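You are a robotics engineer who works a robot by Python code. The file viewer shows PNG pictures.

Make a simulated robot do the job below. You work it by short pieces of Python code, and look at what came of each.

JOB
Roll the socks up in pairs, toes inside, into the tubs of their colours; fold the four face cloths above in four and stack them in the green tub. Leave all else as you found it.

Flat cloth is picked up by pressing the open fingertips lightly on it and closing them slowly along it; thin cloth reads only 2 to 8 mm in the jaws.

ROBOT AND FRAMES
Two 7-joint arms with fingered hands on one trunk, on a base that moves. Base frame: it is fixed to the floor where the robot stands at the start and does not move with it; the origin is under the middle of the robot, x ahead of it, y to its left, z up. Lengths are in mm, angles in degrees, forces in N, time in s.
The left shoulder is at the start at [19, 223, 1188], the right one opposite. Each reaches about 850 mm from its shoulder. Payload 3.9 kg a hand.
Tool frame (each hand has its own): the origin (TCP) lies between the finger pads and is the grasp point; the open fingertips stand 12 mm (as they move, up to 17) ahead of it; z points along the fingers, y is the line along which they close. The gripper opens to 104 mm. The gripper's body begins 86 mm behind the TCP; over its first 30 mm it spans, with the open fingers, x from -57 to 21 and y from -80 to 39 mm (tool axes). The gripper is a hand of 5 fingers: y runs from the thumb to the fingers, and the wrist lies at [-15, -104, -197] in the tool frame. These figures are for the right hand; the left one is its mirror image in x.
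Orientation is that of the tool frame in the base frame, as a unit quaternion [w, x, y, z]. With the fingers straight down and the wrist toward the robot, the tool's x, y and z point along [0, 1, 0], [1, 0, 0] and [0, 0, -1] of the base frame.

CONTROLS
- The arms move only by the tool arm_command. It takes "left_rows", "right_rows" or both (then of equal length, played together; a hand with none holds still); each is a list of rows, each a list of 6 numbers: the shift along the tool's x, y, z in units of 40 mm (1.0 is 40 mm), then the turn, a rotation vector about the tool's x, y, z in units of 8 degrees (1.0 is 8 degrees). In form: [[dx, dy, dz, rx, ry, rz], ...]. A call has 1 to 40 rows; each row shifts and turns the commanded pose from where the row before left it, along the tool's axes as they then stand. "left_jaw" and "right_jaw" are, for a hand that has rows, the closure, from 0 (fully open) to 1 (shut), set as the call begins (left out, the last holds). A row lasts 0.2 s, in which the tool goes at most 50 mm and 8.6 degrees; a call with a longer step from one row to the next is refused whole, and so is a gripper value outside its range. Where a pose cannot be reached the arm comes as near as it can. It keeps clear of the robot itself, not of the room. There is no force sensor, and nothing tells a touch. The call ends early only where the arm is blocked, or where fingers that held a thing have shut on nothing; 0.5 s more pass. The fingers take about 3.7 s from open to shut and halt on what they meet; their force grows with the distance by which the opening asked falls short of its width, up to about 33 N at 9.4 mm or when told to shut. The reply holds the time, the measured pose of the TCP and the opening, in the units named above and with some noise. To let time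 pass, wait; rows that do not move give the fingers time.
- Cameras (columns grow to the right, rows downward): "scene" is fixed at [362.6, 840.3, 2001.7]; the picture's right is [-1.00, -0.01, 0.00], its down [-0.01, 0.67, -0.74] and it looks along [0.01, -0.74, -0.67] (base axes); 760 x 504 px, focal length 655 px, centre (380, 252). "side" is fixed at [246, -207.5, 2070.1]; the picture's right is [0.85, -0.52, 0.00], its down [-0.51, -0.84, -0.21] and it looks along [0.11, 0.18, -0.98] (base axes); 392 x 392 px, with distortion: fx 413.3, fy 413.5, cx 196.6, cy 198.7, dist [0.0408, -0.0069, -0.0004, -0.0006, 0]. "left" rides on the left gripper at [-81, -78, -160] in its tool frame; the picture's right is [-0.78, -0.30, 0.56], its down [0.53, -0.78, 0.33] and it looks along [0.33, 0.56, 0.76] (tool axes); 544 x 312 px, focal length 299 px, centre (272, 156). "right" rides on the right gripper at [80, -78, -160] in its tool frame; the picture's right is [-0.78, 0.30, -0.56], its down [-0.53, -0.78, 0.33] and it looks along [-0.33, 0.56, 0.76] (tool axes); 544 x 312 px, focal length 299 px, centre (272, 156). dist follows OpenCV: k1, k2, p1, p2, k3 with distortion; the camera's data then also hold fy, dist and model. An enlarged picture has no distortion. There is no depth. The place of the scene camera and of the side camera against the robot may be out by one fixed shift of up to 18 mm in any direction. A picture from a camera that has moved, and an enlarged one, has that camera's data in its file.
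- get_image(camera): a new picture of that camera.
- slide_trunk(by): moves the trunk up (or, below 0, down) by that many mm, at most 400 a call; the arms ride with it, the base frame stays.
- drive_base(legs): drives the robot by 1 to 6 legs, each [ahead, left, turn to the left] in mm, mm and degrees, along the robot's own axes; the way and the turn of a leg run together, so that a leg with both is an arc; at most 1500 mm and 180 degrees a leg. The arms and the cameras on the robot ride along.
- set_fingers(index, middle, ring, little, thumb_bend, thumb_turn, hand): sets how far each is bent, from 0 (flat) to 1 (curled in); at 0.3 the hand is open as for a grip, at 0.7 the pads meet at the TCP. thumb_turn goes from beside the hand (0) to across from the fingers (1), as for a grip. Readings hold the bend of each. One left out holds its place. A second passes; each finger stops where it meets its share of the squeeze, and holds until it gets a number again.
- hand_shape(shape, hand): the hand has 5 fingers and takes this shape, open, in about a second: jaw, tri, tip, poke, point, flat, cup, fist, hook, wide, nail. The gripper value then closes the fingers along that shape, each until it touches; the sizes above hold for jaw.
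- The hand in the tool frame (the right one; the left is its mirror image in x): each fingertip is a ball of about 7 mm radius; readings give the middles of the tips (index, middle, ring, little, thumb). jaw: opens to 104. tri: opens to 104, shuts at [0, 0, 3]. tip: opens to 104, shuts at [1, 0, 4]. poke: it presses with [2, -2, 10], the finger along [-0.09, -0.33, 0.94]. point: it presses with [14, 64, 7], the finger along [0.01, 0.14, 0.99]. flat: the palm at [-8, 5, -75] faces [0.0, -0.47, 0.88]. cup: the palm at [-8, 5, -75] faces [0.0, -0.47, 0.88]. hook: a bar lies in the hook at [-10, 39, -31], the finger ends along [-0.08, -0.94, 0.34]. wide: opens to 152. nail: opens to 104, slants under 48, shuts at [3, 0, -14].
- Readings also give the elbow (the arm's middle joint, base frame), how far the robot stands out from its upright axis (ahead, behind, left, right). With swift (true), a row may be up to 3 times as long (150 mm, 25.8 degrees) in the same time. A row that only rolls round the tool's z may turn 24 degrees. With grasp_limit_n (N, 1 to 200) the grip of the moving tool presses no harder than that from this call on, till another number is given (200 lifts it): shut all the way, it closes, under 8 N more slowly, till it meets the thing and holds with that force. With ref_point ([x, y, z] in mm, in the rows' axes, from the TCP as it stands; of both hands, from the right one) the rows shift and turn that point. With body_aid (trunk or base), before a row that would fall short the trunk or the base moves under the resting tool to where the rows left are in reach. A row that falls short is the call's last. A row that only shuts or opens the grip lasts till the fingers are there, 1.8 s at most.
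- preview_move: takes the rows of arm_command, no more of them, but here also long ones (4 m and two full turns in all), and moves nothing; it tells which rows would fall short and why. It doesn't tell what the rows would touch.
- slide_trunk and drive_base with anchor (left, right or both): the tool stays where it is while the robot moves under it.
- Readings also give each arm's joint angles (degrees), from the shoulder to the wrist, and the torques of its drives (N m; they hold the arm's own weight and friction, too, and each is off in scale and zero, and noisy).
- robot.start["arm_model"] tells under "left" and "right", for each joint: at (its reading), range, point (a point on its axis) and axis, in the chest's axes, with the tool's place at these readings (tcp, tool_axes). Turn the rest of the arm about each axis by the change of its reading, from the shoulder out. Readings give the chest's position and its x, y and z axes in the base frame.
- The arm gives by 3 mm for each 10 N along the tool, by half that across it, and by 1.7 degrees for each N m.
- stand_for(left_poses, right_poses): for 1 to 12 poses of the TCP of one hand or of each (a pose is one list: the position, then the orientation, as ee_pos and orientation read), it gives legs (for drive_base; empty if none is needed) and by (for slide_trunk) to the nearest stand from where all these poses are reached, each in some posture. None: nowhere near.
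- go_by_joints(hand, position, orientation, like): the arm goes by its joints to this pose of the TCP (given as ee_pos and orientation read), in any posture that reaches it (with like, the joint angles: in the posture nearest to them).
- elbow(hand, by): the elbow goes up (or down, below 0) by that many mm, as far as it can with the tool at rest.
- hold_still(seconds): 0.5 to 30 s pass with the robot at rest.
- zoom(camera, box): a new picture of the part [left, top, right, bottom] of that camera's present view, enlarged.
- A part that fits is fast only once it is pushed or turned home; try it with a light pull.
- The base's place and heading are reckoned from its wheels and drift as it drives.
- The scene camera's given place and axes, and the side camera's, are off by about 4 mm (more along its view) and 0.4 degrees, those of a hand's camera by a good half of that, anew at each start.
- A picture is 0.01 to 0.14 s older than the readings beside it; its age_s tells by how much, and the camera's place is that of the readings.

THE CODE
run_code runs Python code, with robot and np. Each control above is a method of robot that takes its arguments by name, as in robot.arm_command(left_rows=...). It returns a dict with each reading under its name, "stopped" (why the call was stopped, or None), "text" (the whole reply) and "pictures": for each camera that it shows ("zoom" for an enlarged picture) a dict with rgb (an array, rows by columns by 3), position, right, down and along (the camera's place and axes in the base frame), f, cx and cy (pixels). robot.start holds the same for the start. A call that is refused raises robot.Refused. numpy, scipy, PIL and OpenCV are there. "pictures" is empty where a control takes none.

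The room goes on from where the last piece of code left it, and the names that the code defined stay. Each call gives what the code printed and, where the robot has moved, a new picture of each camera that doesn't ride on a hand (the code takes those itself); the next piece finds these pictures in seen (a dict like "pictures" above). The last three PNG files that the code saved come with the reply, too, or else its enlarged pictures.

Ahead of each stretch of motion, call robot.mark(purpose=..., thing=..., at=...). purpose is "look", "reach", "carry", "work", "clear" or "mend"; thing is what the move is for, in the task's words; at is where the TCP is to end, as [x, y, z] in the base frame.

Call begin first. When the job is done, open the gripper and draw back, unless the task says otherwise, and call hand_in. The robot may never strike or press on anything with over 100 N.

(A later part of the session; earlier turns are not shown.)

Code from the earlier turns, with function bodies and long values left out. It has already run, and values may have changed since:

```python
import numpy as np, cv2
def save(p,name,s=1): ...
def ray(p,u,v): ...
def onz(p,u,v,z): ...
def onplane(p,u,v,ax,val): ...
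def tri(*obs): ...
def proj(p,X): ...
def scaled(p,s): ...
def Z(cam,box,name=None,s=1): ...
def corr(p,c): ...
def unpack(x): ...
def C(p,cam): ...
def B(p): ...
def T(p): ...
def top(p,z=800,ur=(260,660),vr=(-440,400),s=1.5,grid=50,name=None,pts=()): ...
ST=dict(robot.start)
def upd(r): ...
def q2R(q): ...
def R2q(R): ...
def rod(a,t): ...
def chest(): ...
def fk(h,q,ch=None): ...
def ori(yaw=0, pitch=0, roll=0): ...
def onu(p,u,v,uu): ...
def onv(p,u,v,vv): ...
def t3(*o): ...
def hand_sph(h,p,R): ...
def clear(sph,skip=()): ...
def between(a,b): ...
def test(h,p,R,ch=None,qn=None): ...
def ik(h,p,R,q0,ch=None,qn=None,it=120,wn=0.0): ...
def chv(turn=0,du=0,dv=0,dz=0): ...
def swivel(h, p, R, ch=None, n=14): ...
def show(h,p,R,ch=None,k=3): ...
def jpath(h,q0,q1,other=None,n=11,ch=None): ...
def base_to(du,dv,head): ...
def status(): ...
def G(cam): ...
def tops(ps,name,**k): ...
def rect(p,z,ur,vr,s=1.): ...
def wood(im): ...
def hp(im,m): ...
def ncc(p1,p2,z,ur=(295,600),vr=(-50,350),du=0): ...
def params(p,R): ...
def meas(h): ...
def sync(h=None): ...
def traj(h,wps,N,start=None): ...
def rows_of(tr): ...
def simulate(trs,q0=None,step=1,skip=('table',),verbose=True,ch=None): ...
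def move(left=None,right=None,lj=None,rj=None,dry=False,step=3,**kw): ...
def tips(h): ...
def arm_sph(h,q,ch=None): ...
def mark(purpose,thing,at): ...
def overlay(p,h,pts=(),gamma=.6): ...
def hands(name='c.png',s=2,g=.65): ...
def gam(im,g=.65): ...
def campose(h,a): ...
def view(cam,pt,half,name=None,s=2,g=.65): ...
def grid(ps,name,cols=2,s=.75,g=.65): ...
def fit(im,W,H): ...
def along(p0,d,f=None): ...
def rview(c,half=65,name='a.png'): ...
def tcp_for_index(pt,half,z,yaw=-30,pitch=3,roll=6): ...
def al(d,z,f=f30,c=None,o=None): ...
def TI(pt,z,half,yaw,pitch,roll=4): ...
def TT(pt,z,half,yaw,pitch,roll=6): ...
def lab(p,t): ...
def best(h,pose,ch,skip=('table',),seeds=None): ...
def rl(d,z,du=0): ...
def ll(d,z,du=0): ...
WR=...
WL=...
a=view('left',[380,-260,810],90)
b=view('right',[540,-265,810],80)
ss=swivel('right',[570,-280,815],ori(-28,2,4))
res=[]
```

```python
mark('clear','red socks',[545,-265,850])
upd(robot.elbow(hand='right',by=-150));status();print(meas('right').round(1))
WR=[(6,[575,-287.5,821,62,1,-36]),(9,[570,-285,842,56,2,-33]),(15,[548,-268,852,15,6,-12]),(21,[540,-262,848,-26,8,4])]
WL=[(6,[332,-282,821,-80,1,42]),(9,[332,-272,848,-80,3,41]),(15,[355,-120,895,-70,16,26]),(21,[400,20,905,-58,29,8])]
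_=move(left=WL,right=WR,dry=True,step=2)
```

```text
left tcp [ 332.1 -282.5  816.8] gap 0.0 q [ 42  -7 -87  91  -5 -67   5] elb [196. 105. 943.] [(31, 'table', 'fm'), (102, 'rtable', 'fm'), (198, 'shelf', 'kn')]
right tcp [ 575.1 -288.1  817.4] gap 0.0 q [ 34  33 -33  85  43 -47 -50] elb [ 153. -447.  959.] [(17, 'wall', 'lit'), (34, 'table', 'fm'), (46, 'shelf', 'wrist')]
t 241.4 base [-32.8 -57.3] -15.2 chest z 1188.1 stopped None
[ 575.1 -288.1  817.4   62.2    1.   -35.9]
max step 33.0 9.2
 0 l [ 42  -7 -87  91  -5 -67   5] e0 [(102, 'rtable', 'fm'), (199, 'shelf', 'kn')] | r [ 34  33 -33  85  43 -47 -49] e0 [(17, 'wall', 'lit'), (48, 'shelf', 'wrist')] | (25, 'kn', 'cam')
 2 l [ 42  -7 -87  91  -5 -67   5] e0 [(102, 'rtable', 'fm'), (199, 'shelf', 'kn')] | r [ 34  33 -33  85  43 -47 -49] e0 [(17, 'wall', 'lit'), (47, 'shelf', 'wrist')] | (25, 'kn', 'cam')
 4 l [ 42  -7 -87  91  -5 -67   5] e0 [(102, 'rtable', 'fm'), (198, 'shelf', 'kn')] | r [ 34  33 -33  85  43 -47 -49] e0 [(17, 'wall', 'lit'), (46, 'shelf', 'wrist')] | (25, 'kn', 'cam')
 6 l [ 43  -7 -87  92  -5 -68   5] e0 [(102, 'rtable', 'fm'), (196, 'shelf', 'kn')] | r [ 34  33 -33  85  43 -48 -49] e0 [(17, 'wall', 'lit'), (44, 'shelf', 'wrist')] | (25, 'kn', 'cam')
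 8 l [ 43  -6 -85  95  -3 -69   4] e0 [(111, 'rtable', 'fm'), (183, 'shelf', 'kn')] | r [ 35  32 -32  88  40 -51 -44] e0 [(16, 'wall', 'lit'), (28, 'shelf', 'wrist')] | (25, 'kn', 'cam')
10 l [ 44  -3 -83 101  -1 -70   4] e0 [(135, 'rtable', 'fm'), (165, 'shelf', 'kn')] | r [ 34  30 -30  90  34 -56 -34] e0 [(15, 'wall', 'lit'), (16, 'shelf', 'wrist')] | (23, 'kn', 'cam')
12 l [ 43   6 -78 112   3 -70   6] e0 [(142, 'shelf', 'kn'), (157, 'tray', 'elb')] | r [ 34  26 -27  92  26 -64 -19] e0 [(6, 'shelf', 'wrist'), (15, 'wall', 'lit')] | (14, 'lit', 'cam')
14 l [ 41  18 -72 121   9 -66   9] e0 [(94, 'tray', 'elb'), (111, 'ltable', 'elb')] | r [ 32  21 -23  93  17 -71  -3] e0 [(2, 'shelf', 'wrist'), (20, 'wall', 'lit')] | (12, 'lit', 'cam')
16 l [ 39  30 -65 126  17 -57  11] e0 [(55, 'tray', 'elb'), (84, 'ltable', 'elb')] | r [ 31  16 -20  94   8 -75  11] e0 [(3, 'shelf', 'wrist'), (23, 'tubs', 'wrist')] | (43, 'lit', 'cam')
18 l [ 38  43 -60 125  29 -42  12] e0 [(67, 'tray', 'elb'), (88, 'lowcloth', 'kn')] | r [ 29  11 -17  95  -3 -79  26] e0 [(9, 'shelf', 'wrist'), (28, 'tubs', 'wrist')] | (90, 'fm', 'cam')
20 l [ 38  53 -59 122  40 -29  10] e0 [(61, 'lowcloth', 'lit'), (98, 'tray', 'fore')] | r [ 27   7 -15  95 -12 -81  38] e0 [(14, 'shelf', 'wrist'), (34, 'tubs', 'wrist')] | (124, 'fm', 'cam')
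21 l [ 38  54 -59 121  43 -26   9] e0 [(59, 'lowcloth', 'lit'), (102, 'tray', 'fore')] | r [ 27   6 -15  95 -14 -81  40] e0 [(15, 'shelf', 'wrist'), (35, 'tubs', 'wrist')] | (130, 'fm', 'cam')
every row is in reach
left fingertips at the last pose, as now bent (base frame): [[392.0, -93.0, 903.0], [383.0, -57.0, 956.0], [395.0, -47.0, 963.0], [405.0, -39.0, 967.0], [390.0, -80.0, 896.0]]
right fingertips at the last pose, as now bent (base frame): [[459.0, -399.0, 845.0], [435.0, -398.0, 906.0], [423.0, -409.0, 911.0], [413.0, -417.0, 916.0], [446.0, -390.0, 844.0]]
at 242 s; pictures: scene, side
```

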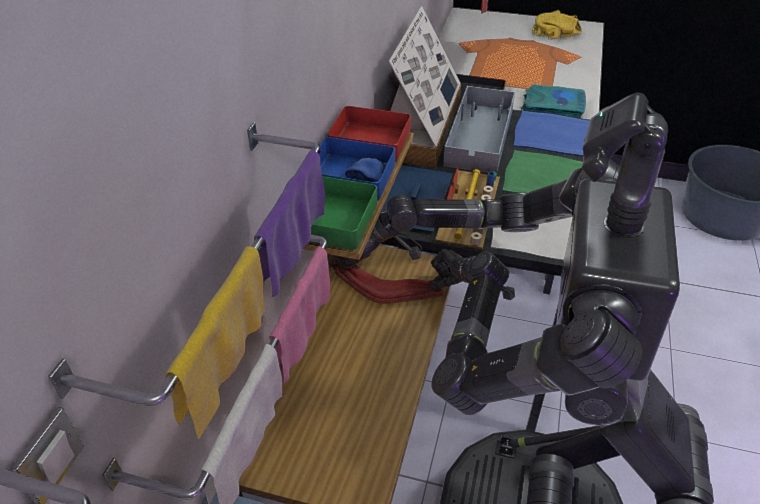

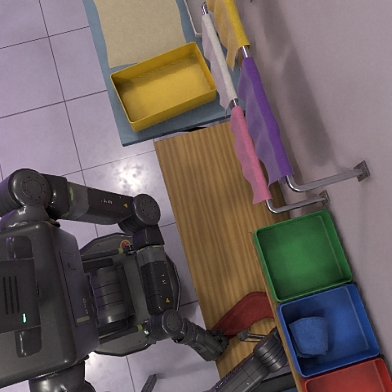

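```python
WR=[(6,[575,-287.5,821,62,1,-36]),(9,[568,-285,837,58,5,-34]),(16,[540,-268,841,18,15,-14]),(24,[536,-262,841,-26,13,4])]
WL=[(6,[332,-282,821,-80,1,42]),(9,[328,-262,850,-80,3,42]),(15,[345,-100,892,-70,16,28]),(22,[400,20,905,-58,29,8])]
_=move(left=WL,right=WR,dry=True,step=3)
move(left=WL,right=WR,lj=0.65,rj=0.69)
upd(robot.hand_shape(shape='jaw',hand='right'))
q=view('scene',[520,-270,810],120,s=1.5,g=.7)
a=view('left',[560,-280,810],70);b=view('right',[570,-285,810],70)
grid([a,b],'a.png',cols=1,s=1)
tops([q,a,b],'b.png',z=808,ur=(470,640),vr=(-340,-200),s=4,grid=10)
status()
```

```text
max step 34.0 7.2
 0 l [ 42  -7 -87  91  -5 -67   5] e0 [(102, 'rtable', 'fm'), (199, 'shelf', 'kn')] | r [ 34  33 -33  85  43 -47 -49] e0 [(17, 'wall', 'lit'), (48, 'shelf', 'wrist')] | (25, 'kn', 'cam')
 3 l [ 42  -7 -87  91  -5 -67   5] e0 [(102, 'rtable', 'fm'), (199, 'shelf', 'kn')] | r [ 34  33 -33  85  43 -47 -49] e0 [(17, 'wall', 'lit'), (47, 'shelf', 'wrist')] | (25, 'kn', 'cam')
 6 l [ 43  -7 -87  92  -5 -68   5] e0 [(102, 'rtable', 'fm'), (196, 'shelf', 'kn')] | r [ 34  33 -33  85  43 -48 -49] e0 [(17, 'wall', 'lit'), (44, 'shelf', 'wrist')] | (25, 'kn', 'cam')
 9 l [ 43  -4 -85 100  -4 -71   4] e0 [(129, 'rtable', 'fm'), (176, 'shelf', 'kn')] | r [ 32  33 -30  89  41 -49 -43] e0 [(22, 'wall', 'lit'), (35, 'shelf', 'wrist')] | (15, 'lit', 'cam')
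12 l [ 42  10 -79 116   0 -71   7] e0 [(138, 'tray', 'elb'), (146, 'ltable', 'elb')] | r [ 28  29 -24  94  30 -53 -25] e0 [(28, 'wall', 'lit'), (40, 'shelf', 'wrist')] | (-5, 'lit', 'cam')
15 l [ 40  28 -70 128   9 -62  12] e0 [(59, 'tray', 'elb'), (85, 'ltable', 'elb')] | r [ 23  20 -18  99  14 -59  -5] e0 [(37, 'rtable', 'elb'), (38, 'wall', 'lit')] | (37, 'fm', 'cam')
18 l [ 38  44 -62 128  23 -44  15] e0 [(68, 'tray', 'elb'), (100, 'shelf', 'kn')] | r [ 22  11 -14  99  -1 -66  10] e0 [(44, 'wall', 'fm'), (47, 'shelf', 'wrist')] | (73, 'fm', 'cam')
21 l [ 40  54 -62 122  39 -27  13] e0 [(61, 'lowcloth', 'lit'), (104, 'tray', 'fore')] | r [ 22   2 -10  98 -16 -72  26] e0 [(43, 'shelf', 'wrist'), (45, 'wall', 'fm')] | (108, 'fm', 'cam')
24 l [ 41  55 -62 121  41 -25  12] e0 [(59, 'lowcloth', 'lit'), (106, 'tray', 'fore')] | r [ 22  -2  -8  97 -23 -73  34] e0 [(41, 'shelf', 'wrist'), (48, 'wall', 'fm')] | (113, 'fm', 'cam')
every row is in reach
left fingertips at the last pose, as now bent (base frame): [[391.0, -93.0, 904.0], [383.0, -57.0, 956.0], [395.0, -46.0, 963.0], [405.0, -39.0, 967.0], [390.0, -80.0, 897.0]]
right fingertips at the last pose, as now bent (base frame): [[455.0, -399.0, 838.0], [428.0, -394.0, 897.0], [415.0, -405.0, 902.0], [405.0, -412.0, 906.0], [443.0, -389.0, 835.0]]
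left at [399.9  19.2 905.3 -57.9  29.2   7.8] off [-0.1 -0.8  0.3  0.1  0.2 -0.2] gap 38.2 elb [ 124.  425. 1041.]
right at [ 536.8 -261.8  841.8  -25.9   13.3    4.1] off [0.8 0.2 0.8 0.1 0.3 0.1] gap 32.4 elb [ 134. -343.  901.]
left tcp [399.9  19.4 905.2] gap 38.2 q [ 43  55 -65 122  39 -24  15] elb [ 123.  425. 1041.] [(59, 'lowcloth', 'lit'), (99, 'table', 'thm'), (107, 'tray', 'fore')]
right tcp [ 536.4 -262.1  841.2] gap 100.8 q [ 26  12 -23  98 -14 -78  49] elb [ 134. -343.  901.] [(41, 'shelf', 'wrist'), (47, 'wall', 'fm'), (53, 'table', 'thm')]
t 249.1 base [-32.8 -57.3] -15.2 chest z 1188.0 stopped None
at 249 s; pictures: scene, side, a.png, b.png
```

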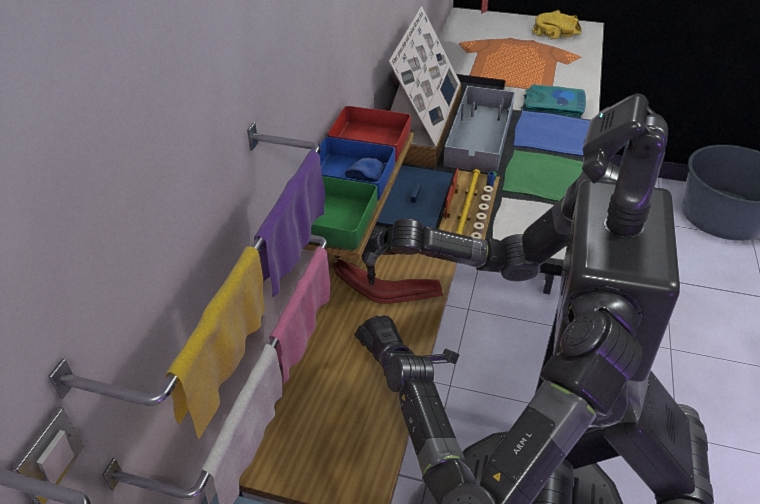

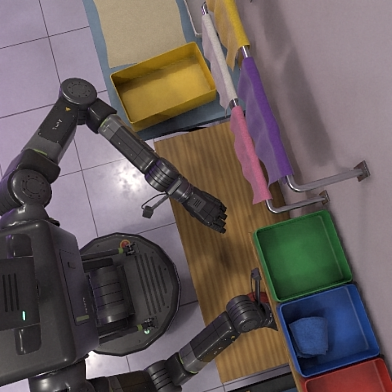

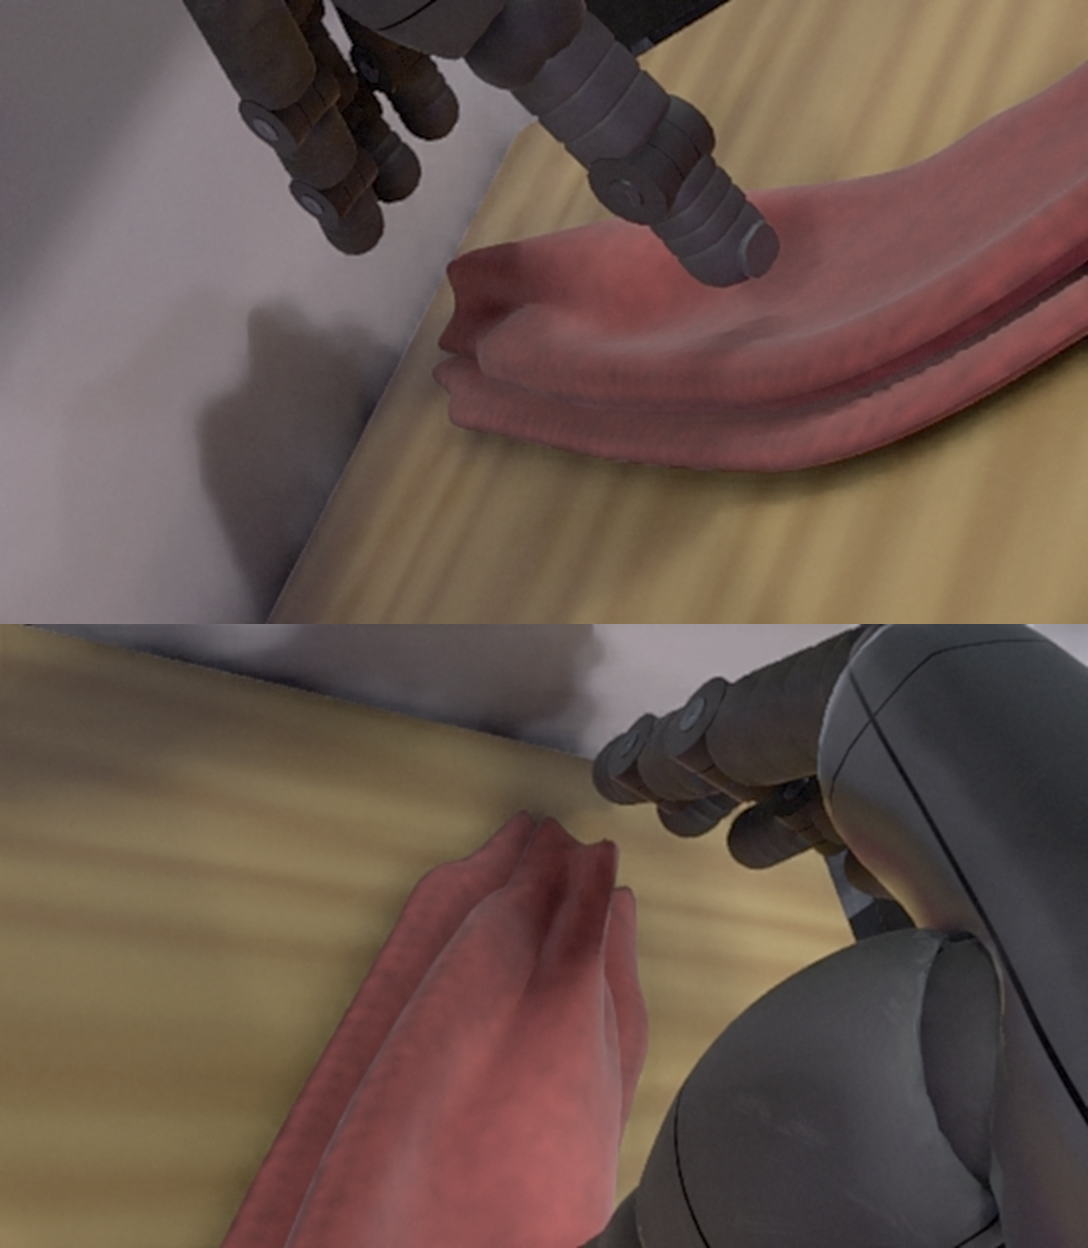

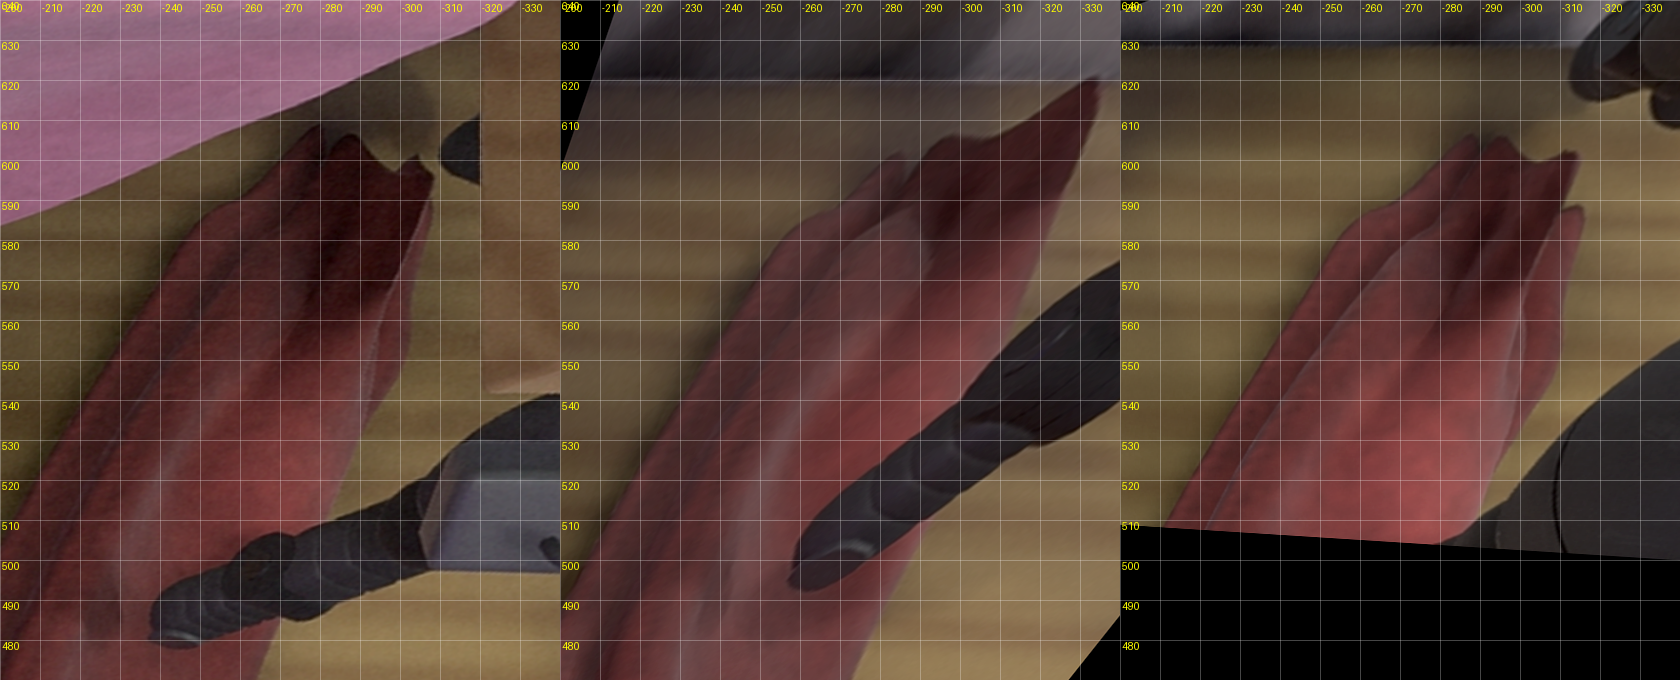

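```python
TH=(552.5,-275.5)
P1=TT(TH,809.3,21.5,-28,1.5,2);print(np.round(P1,1))
W1=[(8,[556,-274,839,-27,11,3]),(13,[P1[0]-1,P1[1]+.5,829,-28,7,2]),(17,P1)]
W2=[(4,TT(TH,809.3,15,-28,1.5,2)),(7,TT(TH,809.5,10.5,-28,4,2)),(10,TT(TH,811,9,-28,14,2))]
W3=[(4,[538,-268,840,-26,30,1]),(9,[495,-250,858,-19,42,0]),(14,[455,-239,846,-13,45,0]),(16,[449,-238,835,-12,45,0])]
_=move(right=W1+[(17+r,p) for r,p in W2],dry=True)
tr=traj('right',W3,16,start=W2[-1][1]);q0=simulate({'right':traj('right',W1+[(17+r,p) for r,p in W2],27)},verbose=False);simulate({'right':tr},q0=q0,step=3)
```

```text
[ 571.4 -285.6  813.1  -28.     1.5    2. ]
max step 5.3 4.5
 0 r [ 26  12 -22  97 -14 -78  49] e0 [(41, 'shelf', 'wrist'), (48, 'wall', 'fm')] | (114, 'fm', 'cam')
 3 r [ 26  12 -22  96 -14 -78  49] e0 [(37, 'shelf', 'wrist'), (43, 'wall', 'fm')] | (118, 'fm', 'cam')
 6 r [ 28  12 -22  93 -13 -78  48] e0 [(29, 'shelf', 'wrist'), (33, 'wall', 'fm')] | (128, 'fm', 'cam')
 9 r [ 30  12 -21  90 -12 -78  47] e0 [(22, 'shelf', 'wrist'), (23, 'wall', 'fm')] | (139, 'fm', 'cam')
12 r [ 33  12 -20  86 -10 -78  46] e0 [(11, 'wall', 'fm'), (18, 'shelf', 'wrist')] | (156, 'fm', 'cam')
15 r [ 35  11 -19  82  -7 -79  45] e0 [(6, 'wall', 'fm'), (21, 'shelf', 'wrist')] | (168, 'fm', 'cam')
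18 r [ 35  11 -19  80  -5 -79  44] e0 [(5, 'wall', 'fm'), (23, 'shelf', 'wrist')] | (173, 'fm', 'cam')
21 r [ 34  11 -19  81  -6 -80  44] e0 [(11, 'wall', 'fm'), (24, 'shelf', 'wrist')] | (168, 'fm', 'cam')
24 r [ 33  11 -20  84  -8 -79  46] e0 [(16, 'wall', 'fm'), (28, 'shelf', 'wrist')] | (157, 'fm', 'cam')
27 r [ 28  12 -23  88 -17 -73  51] e0 [(25, 'wall', 'fm'), (53, 'shelf', 'wrist')] | (129, 'fm', 'cam')
every row is in reach
right fingertips at the last pose, as now bent (base frame): [[511.0, -451.0, 828.0], [501.0, -465.0, 827.0], [490.0, -476.0, 830.0], [474.0, -485.0, 849.0], [424.0, -378.0, 801.0]]
 0 r [ 28  12 -23  88 -17 -73  51] e0 [(25, 'wall', 'fm'), (53, 'shelf', 'wrist')] | (129, 'fm', 'cam')
 3 r [ 22  13 -27  96 -29 -69  58] e0 [(48, 'wall', 'fm'), (61, 'rtable', 'elb')] | (95, 'fm', 'cam')
 6 r [ 16  15 -30 102 -41 -65  63] e0 [(47, 'rtable', 'elb'), (79, 'wall', 'fm')] | (76, 'fm', 'cam')
 9 r [ 10  18 -33 108 -48 -61  67] e0 [(31, 'rtable', 'elb'), (111, 'wall', 'fm')] | (86, 'fm', 'cam')
12 r [  5  21 -34 111 -52 -58  71] e0 [(19, 'rtable', 'elb'), (140, 'shelf', 'kn')] | (112, 'fm', 'cam')
15 r [  2  23 -35 112 -55 -55  75] e0 [(13, 'rtable', 'elb'), (155, 'shelf', 'kn')] | (135, 'fm', 'cam')
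16 r [  1  24 -35 112 -56 -54  75] e0 [(13, 'rtable', 'elb'), (160, 'shelf', 'kn')] | (139, 'fm', 'cam')
at 251 s; pictures: scene, side
```

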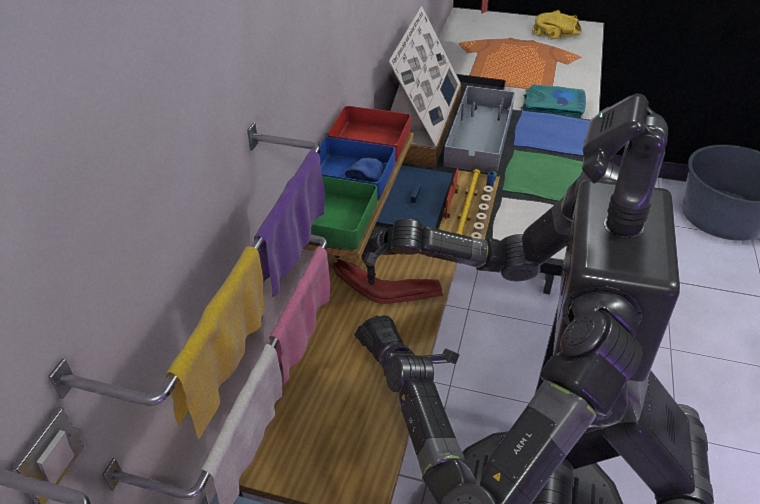

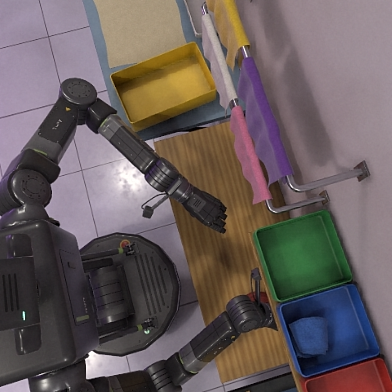

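```python
mark('reach','red socks',P1)
move(right=W1,rj=0.73,grasp_limit_n=200)
print(tips('right'))
a1,b1=rview([570,-285,812],60)
```

```text
right at [ 572.2 -285.6  815.3  -27.9    1.7    2. ] off [ 0.8  0.   2.2  0.1  0.2 -0. ] gap 26.9 elb [ 186. -349.  936.]
[[ 594.1 -289.6  812.9]
 [ 585.8 -306.2  812.3]
 [ 579.  -320.2  814.5]
 [ 572.7 -334.7  825.9]
 [ 553.9 -275.7  811.6]]
at 255 s; pictures: scene, side, a.png
```

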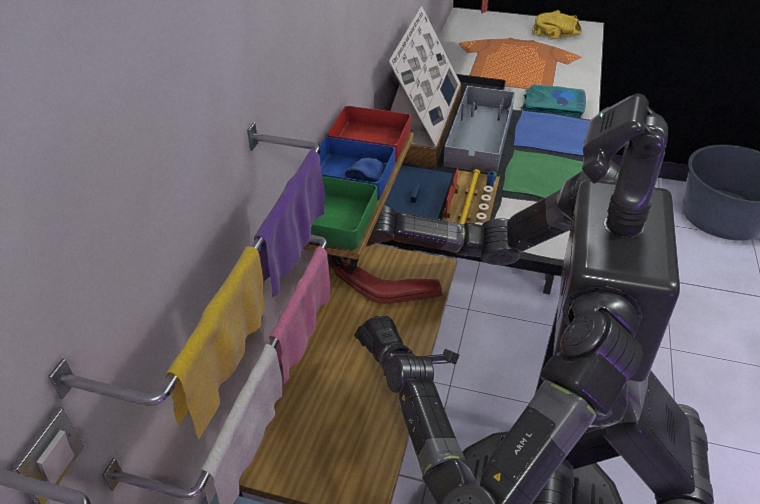

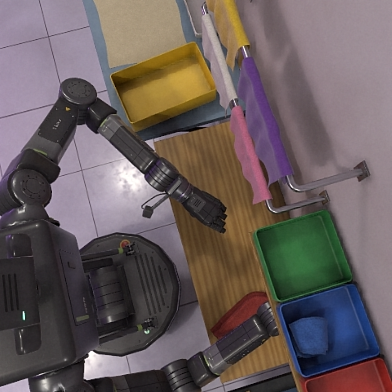

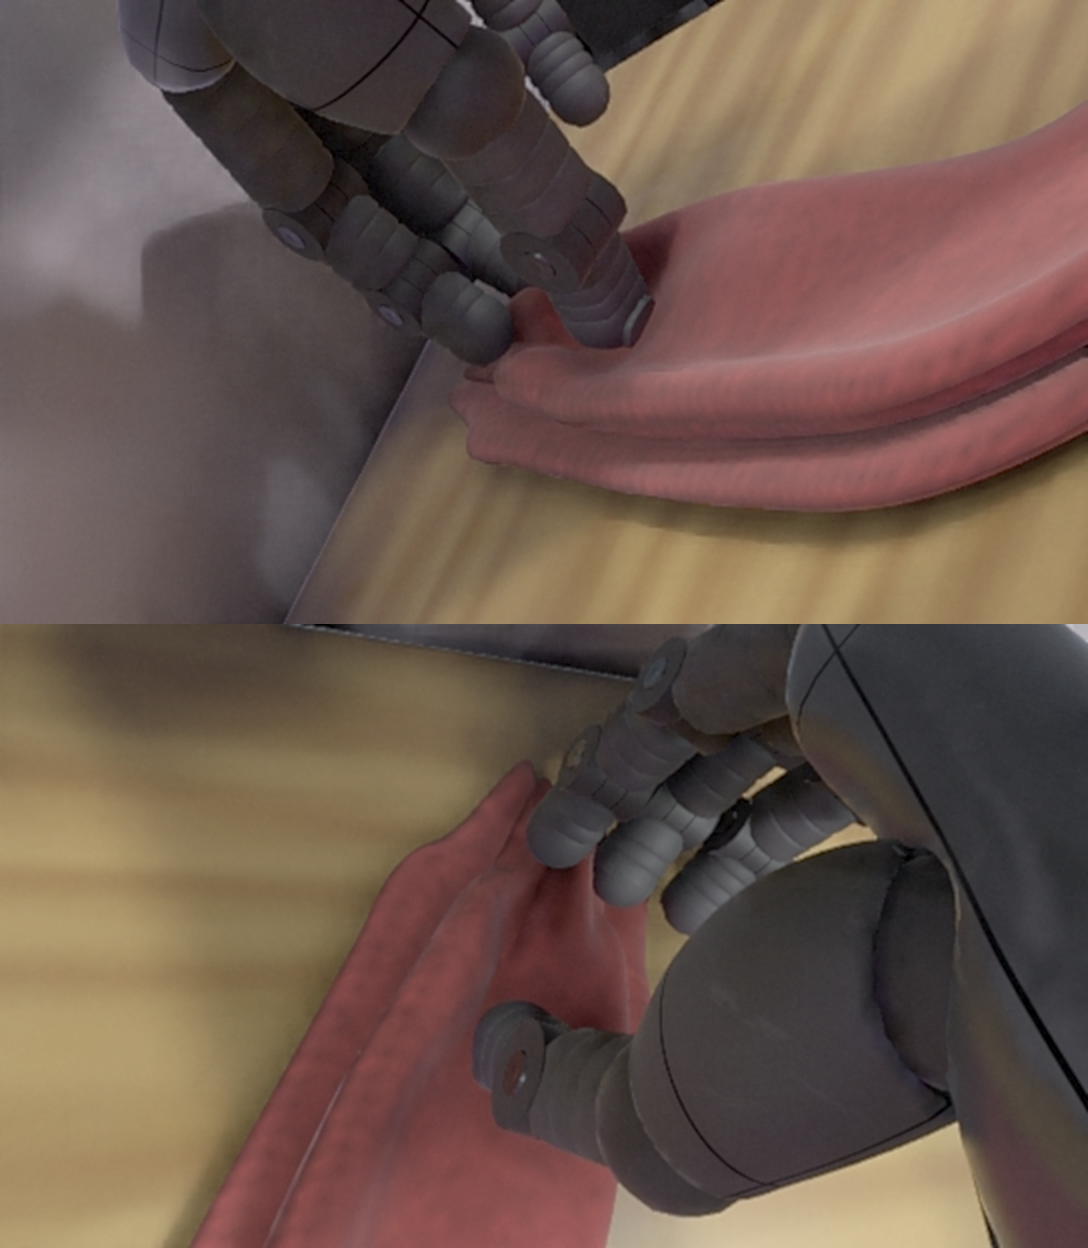

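```python
W2=[(1,TT(TH,809.3,20.5,-28,-1.5,2)),(4,TT(TH,809.3,15,-28,-1.5,2)),(7,TT(TH,809.3,10.5,-28,0,2)),(10,TT(TH,810.5,9,-28,10,2))]
mark('work','red socks',[449,-238,835])
move(right=W2,rj=1,grasp_limit_n=5)
a1,b1=rview([560,-280,815],55)
```

```text
right at [ 560.2 -279.1  817.8  -27.9    9.9    1.8] off [ 0.4  0.4  2.6  0.1 -0.1 -0.2] gap 0.0 elb [ 160. -353.  918.]
at 258 s; pictures: scene, side, a.png
```

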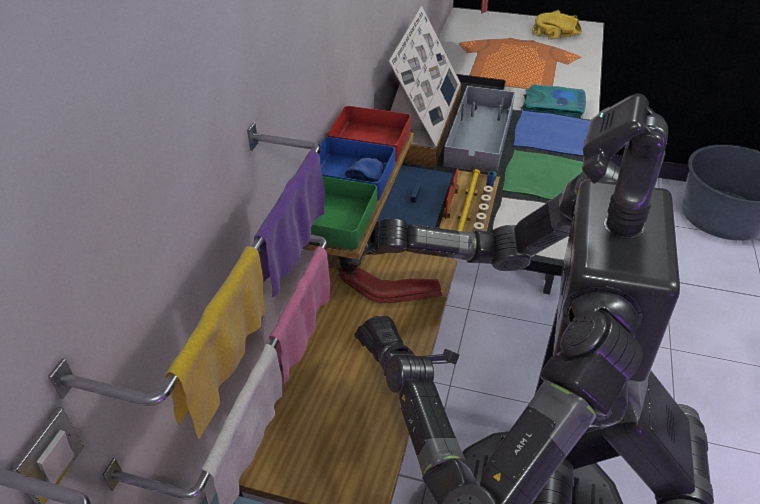

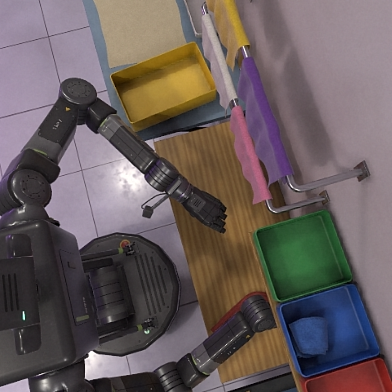

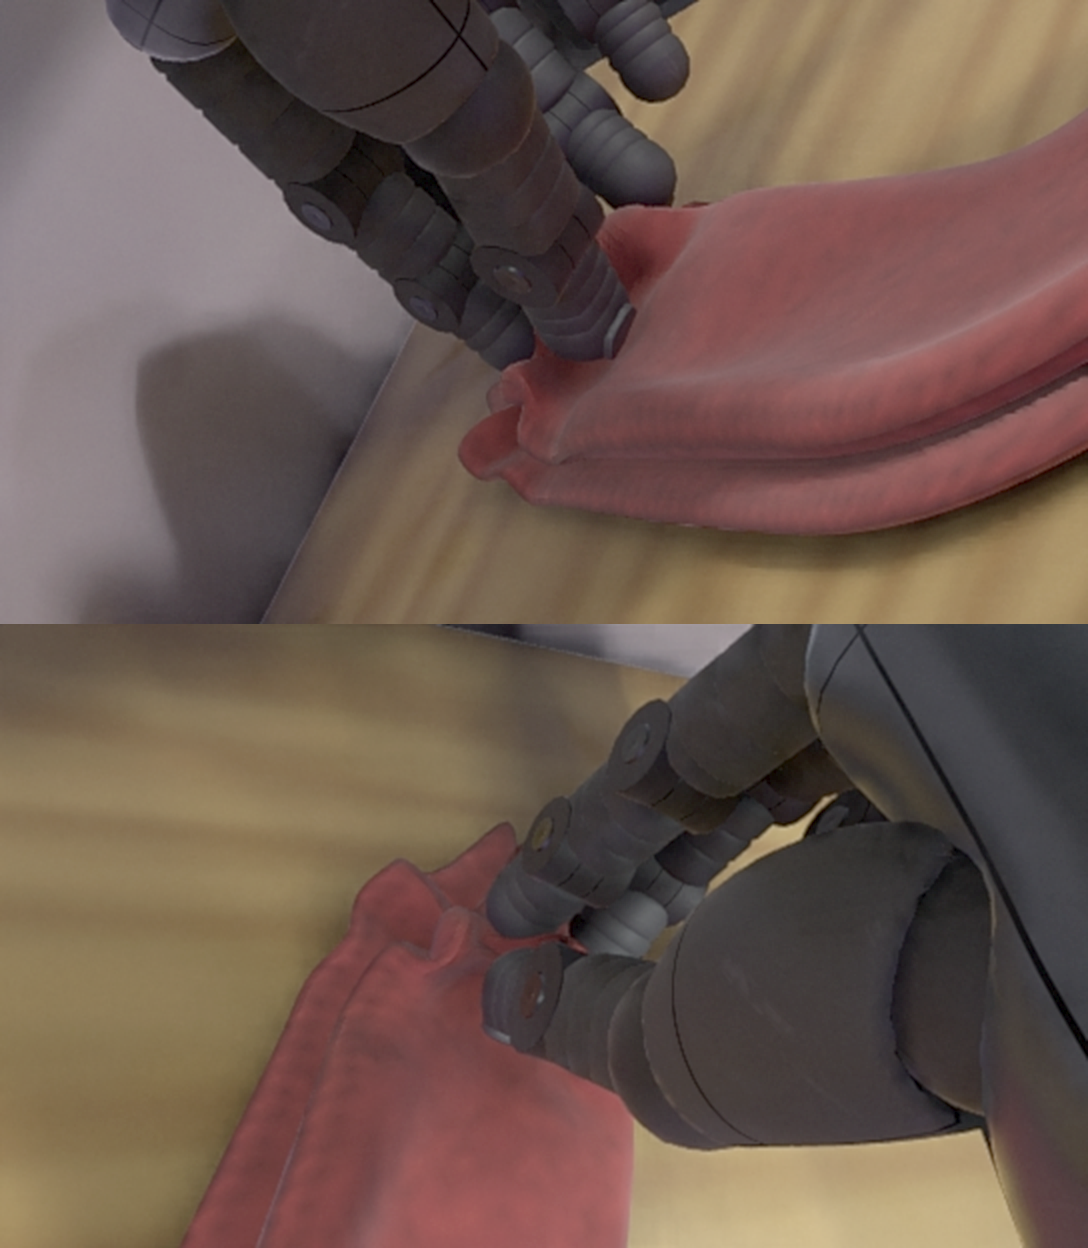

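```python
move(right=[(4,[546,-272,838,-27,24,1])])
a1,b1=rview([550,-275,820],55)
```

```text
right at [ 546.2 -272.1  839.   -26.7   23.9    0.9] off [ 0.2 -0.1  1.   0.3 -0.1 -0.1] gap 0.0 elb [ 129. -360.  902.]
at 259 s; pictures: scene, side, a.png
```

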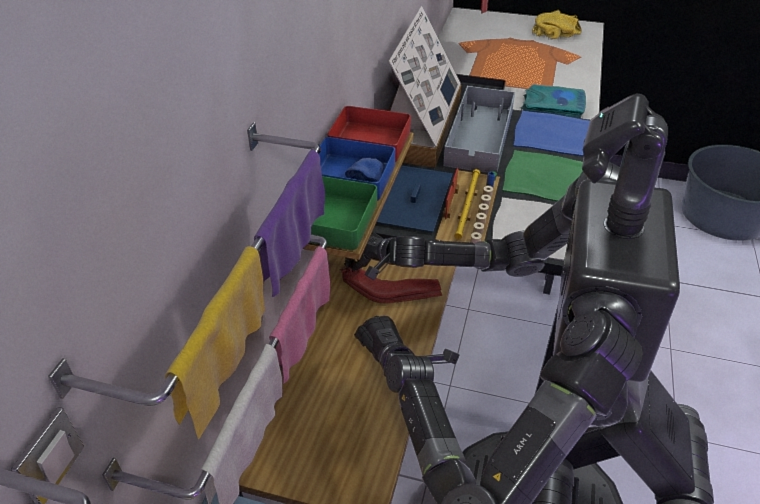

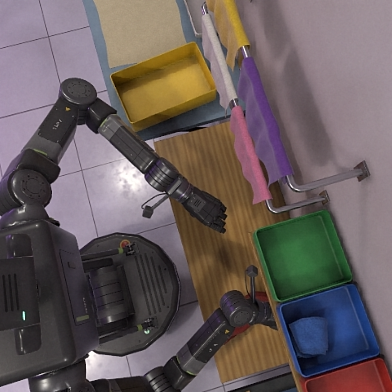

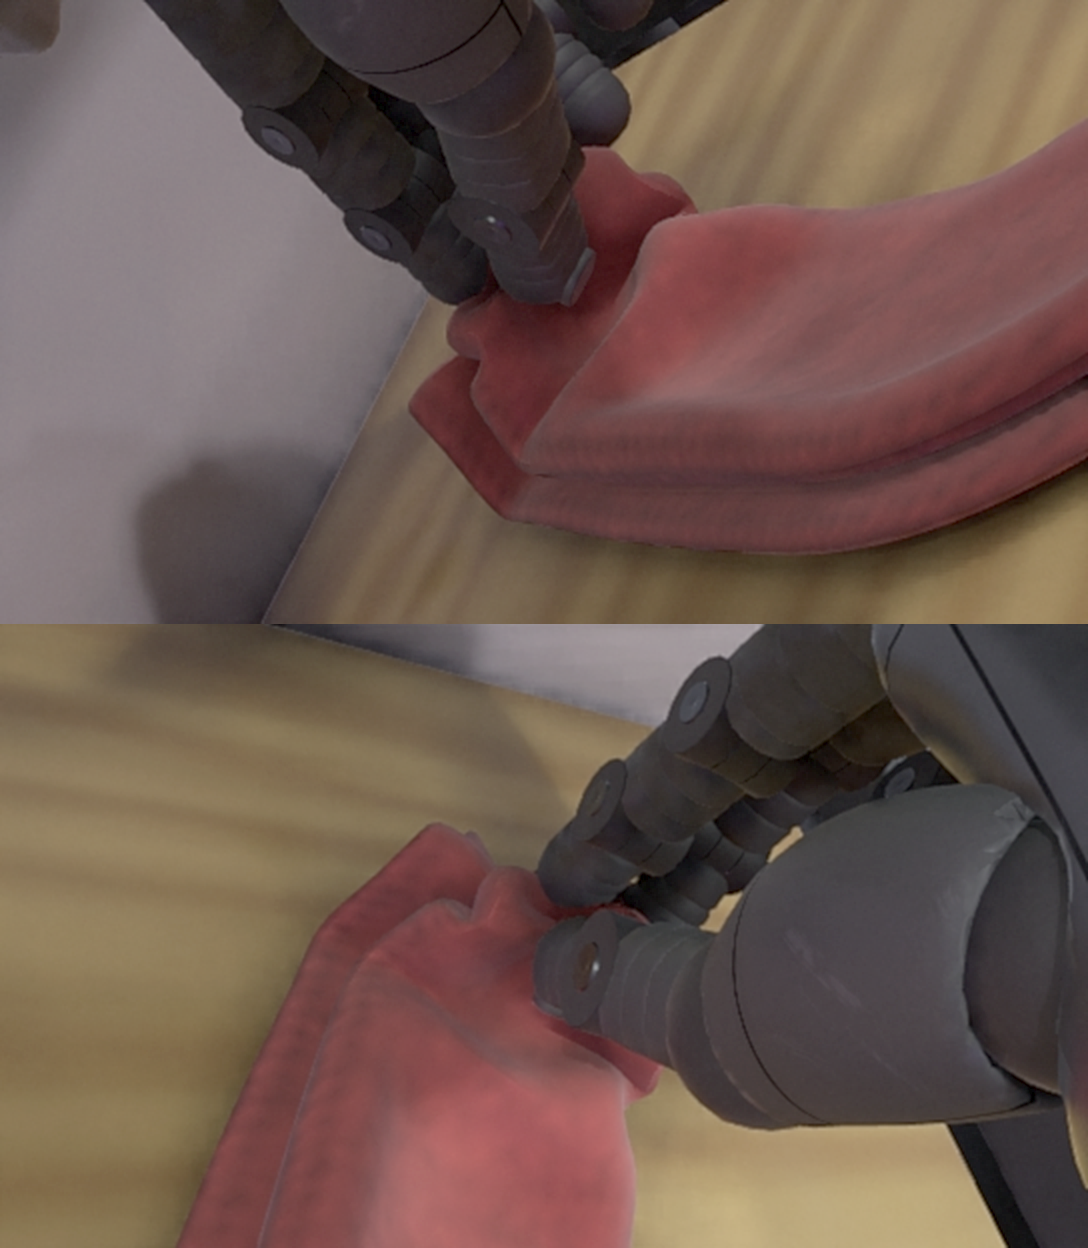

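```python
move(right=[(4,[522,-261,866,-23,34,0]),(8,[486,-247,868,-18,37,0])])
a1,b1=rview([505,-255,830],70)
q=view('scene',[450,-250,820],170,name='b.png',s=1.2,g=.7)
```

```text
right at [ 4.854e+02 -2.473e+02  8.692e+02 -1.800e+01  3.700e+01  3.000e-01] off [-0.6 -0.3  1.2 -0.   0.   0.3] gap 0.0 elb [  66. -393.  890.]
at 264 s; pictures: scene, side, a.png, b.png
```

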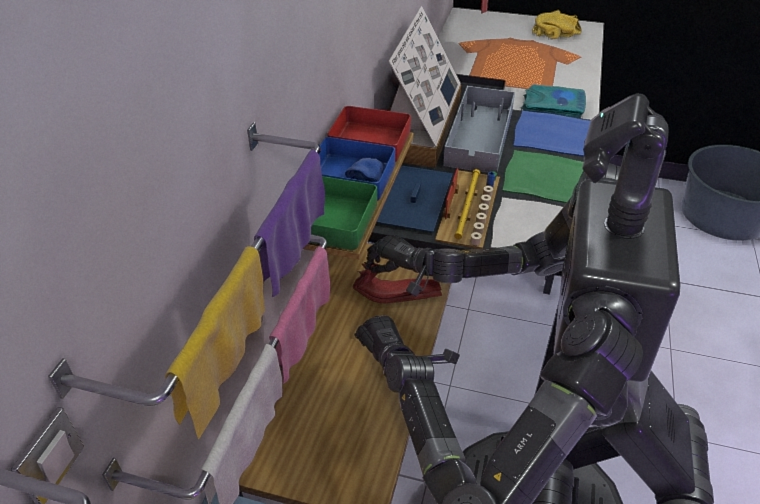

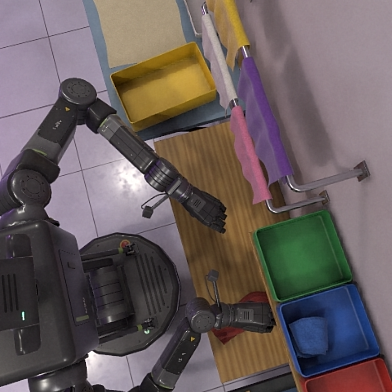

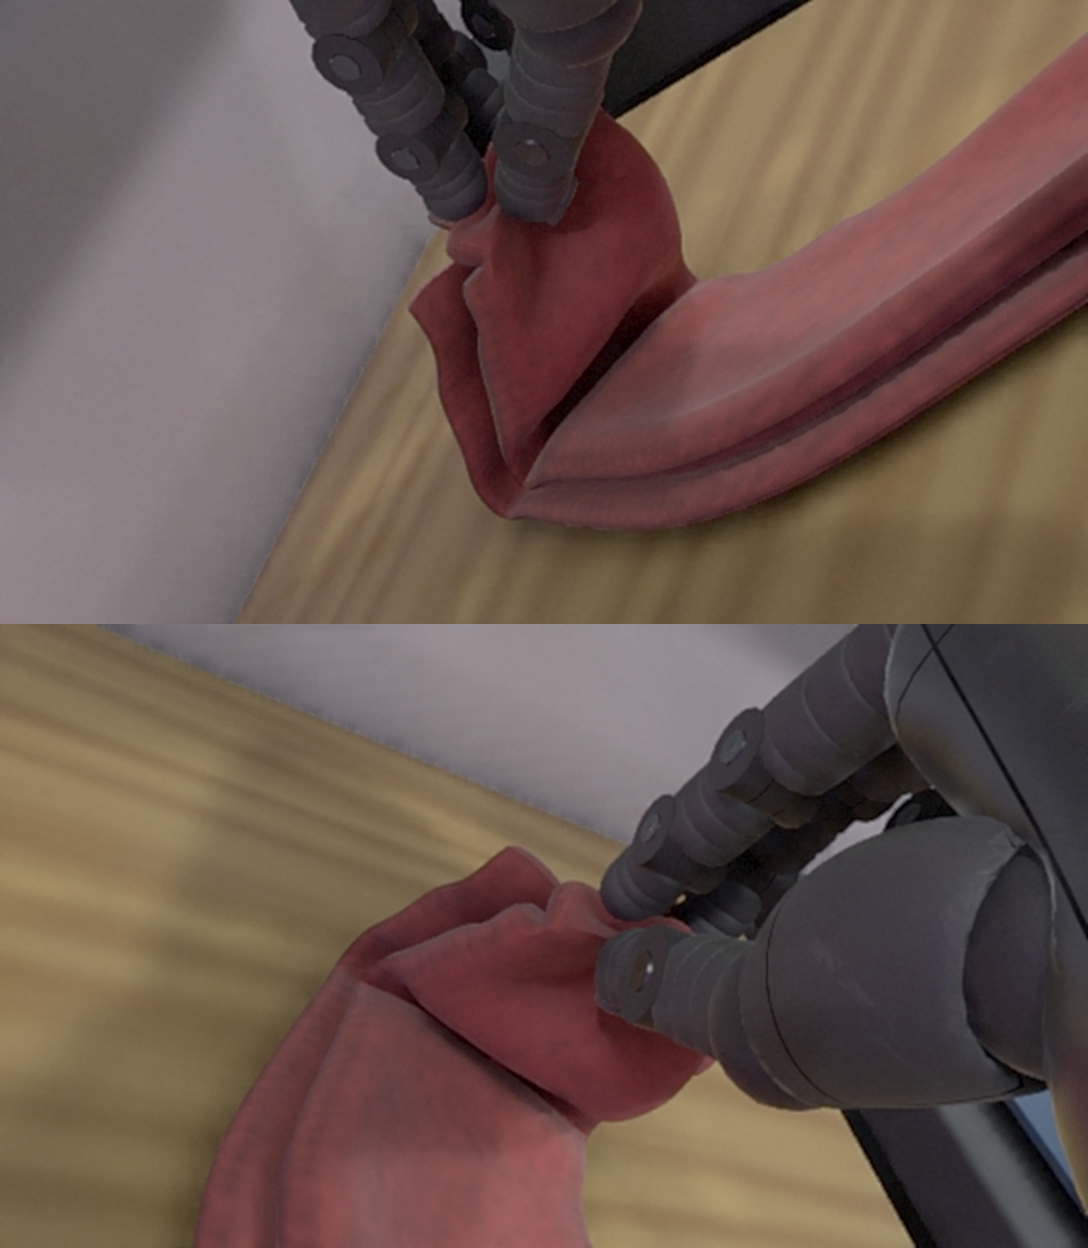

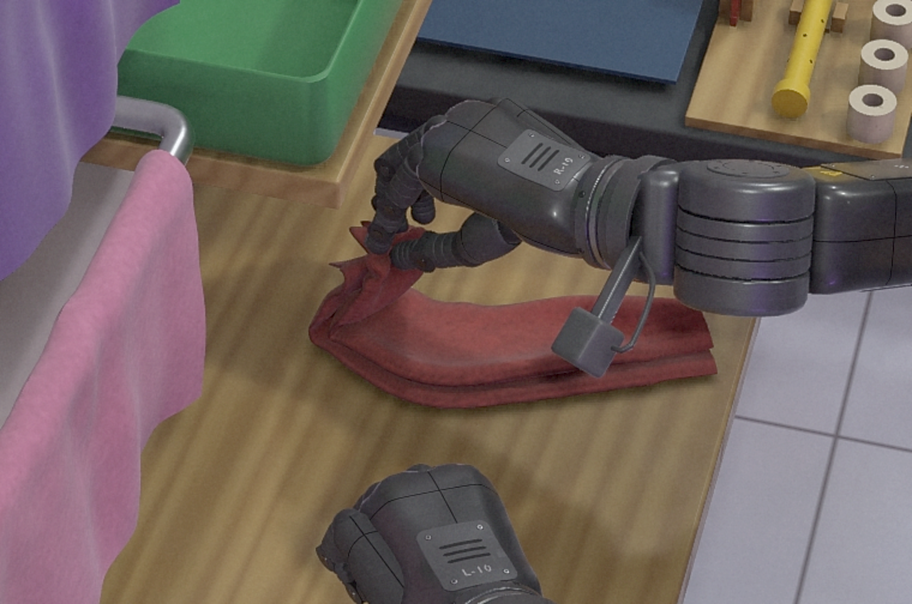

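```python
W=[(3,[466,-241,857,-15,37,0]),(7,[453,-238,837,-12,36,0])]
_=move(right=W,dry=True)
move(right=W)
a1,b1=rview([470,-240,820],65)
q=view('scene',[470,-245,820],90,name='b.png',s=1.2,g=.7)
```

```text
max step 10.0 1.3
 0 r [ 14  22 -36 112 -38 -68  64] e0 [(23, 'rtable', 'elb'), (113, 'shelf', 'heel')] | (85, 'fm', 'cam')
 3 r [ 10  24 -37 115 -39 -66  65] e0 [(16, 'rtable', 'elb'), (131, 'shelf', 'kn')] | (102, 'fm', 'cam')
 6 r [  8  26 -37 115 -39 -63  67] e0 [(13, 'rtable', 'elb'), (147, 'wall', 'fm')] | (118, 'fm', 'cam')
 7 r [  7  26 -38 115 -39 -62  67] e0 [(12, 'rtable', 'elb'), (148, 'wall', 'fm')] | (120, 'fm', 'cam')
every row is in reach
right fingertips at the last pose, as now bent (base frame): [[384.0, -348.0, 837.0], [376.0, -363.0, 837.0], [362.0, -373.0, 837.0], [350.0, -384.0, 848.0], [371.0, -348.0, 829.0]]
right at [ 4.532e+02 -2.385e+02  8.378e+02 -1.210e+01  3.600e+01 -1.000e-01] off [ 0.2 -0.5  0.8 -0.1  0.  -0.1] gap 0.0 elb [  35. -416.  893.]
at 266 s; pictures: scene, side, a.png, b.png
```

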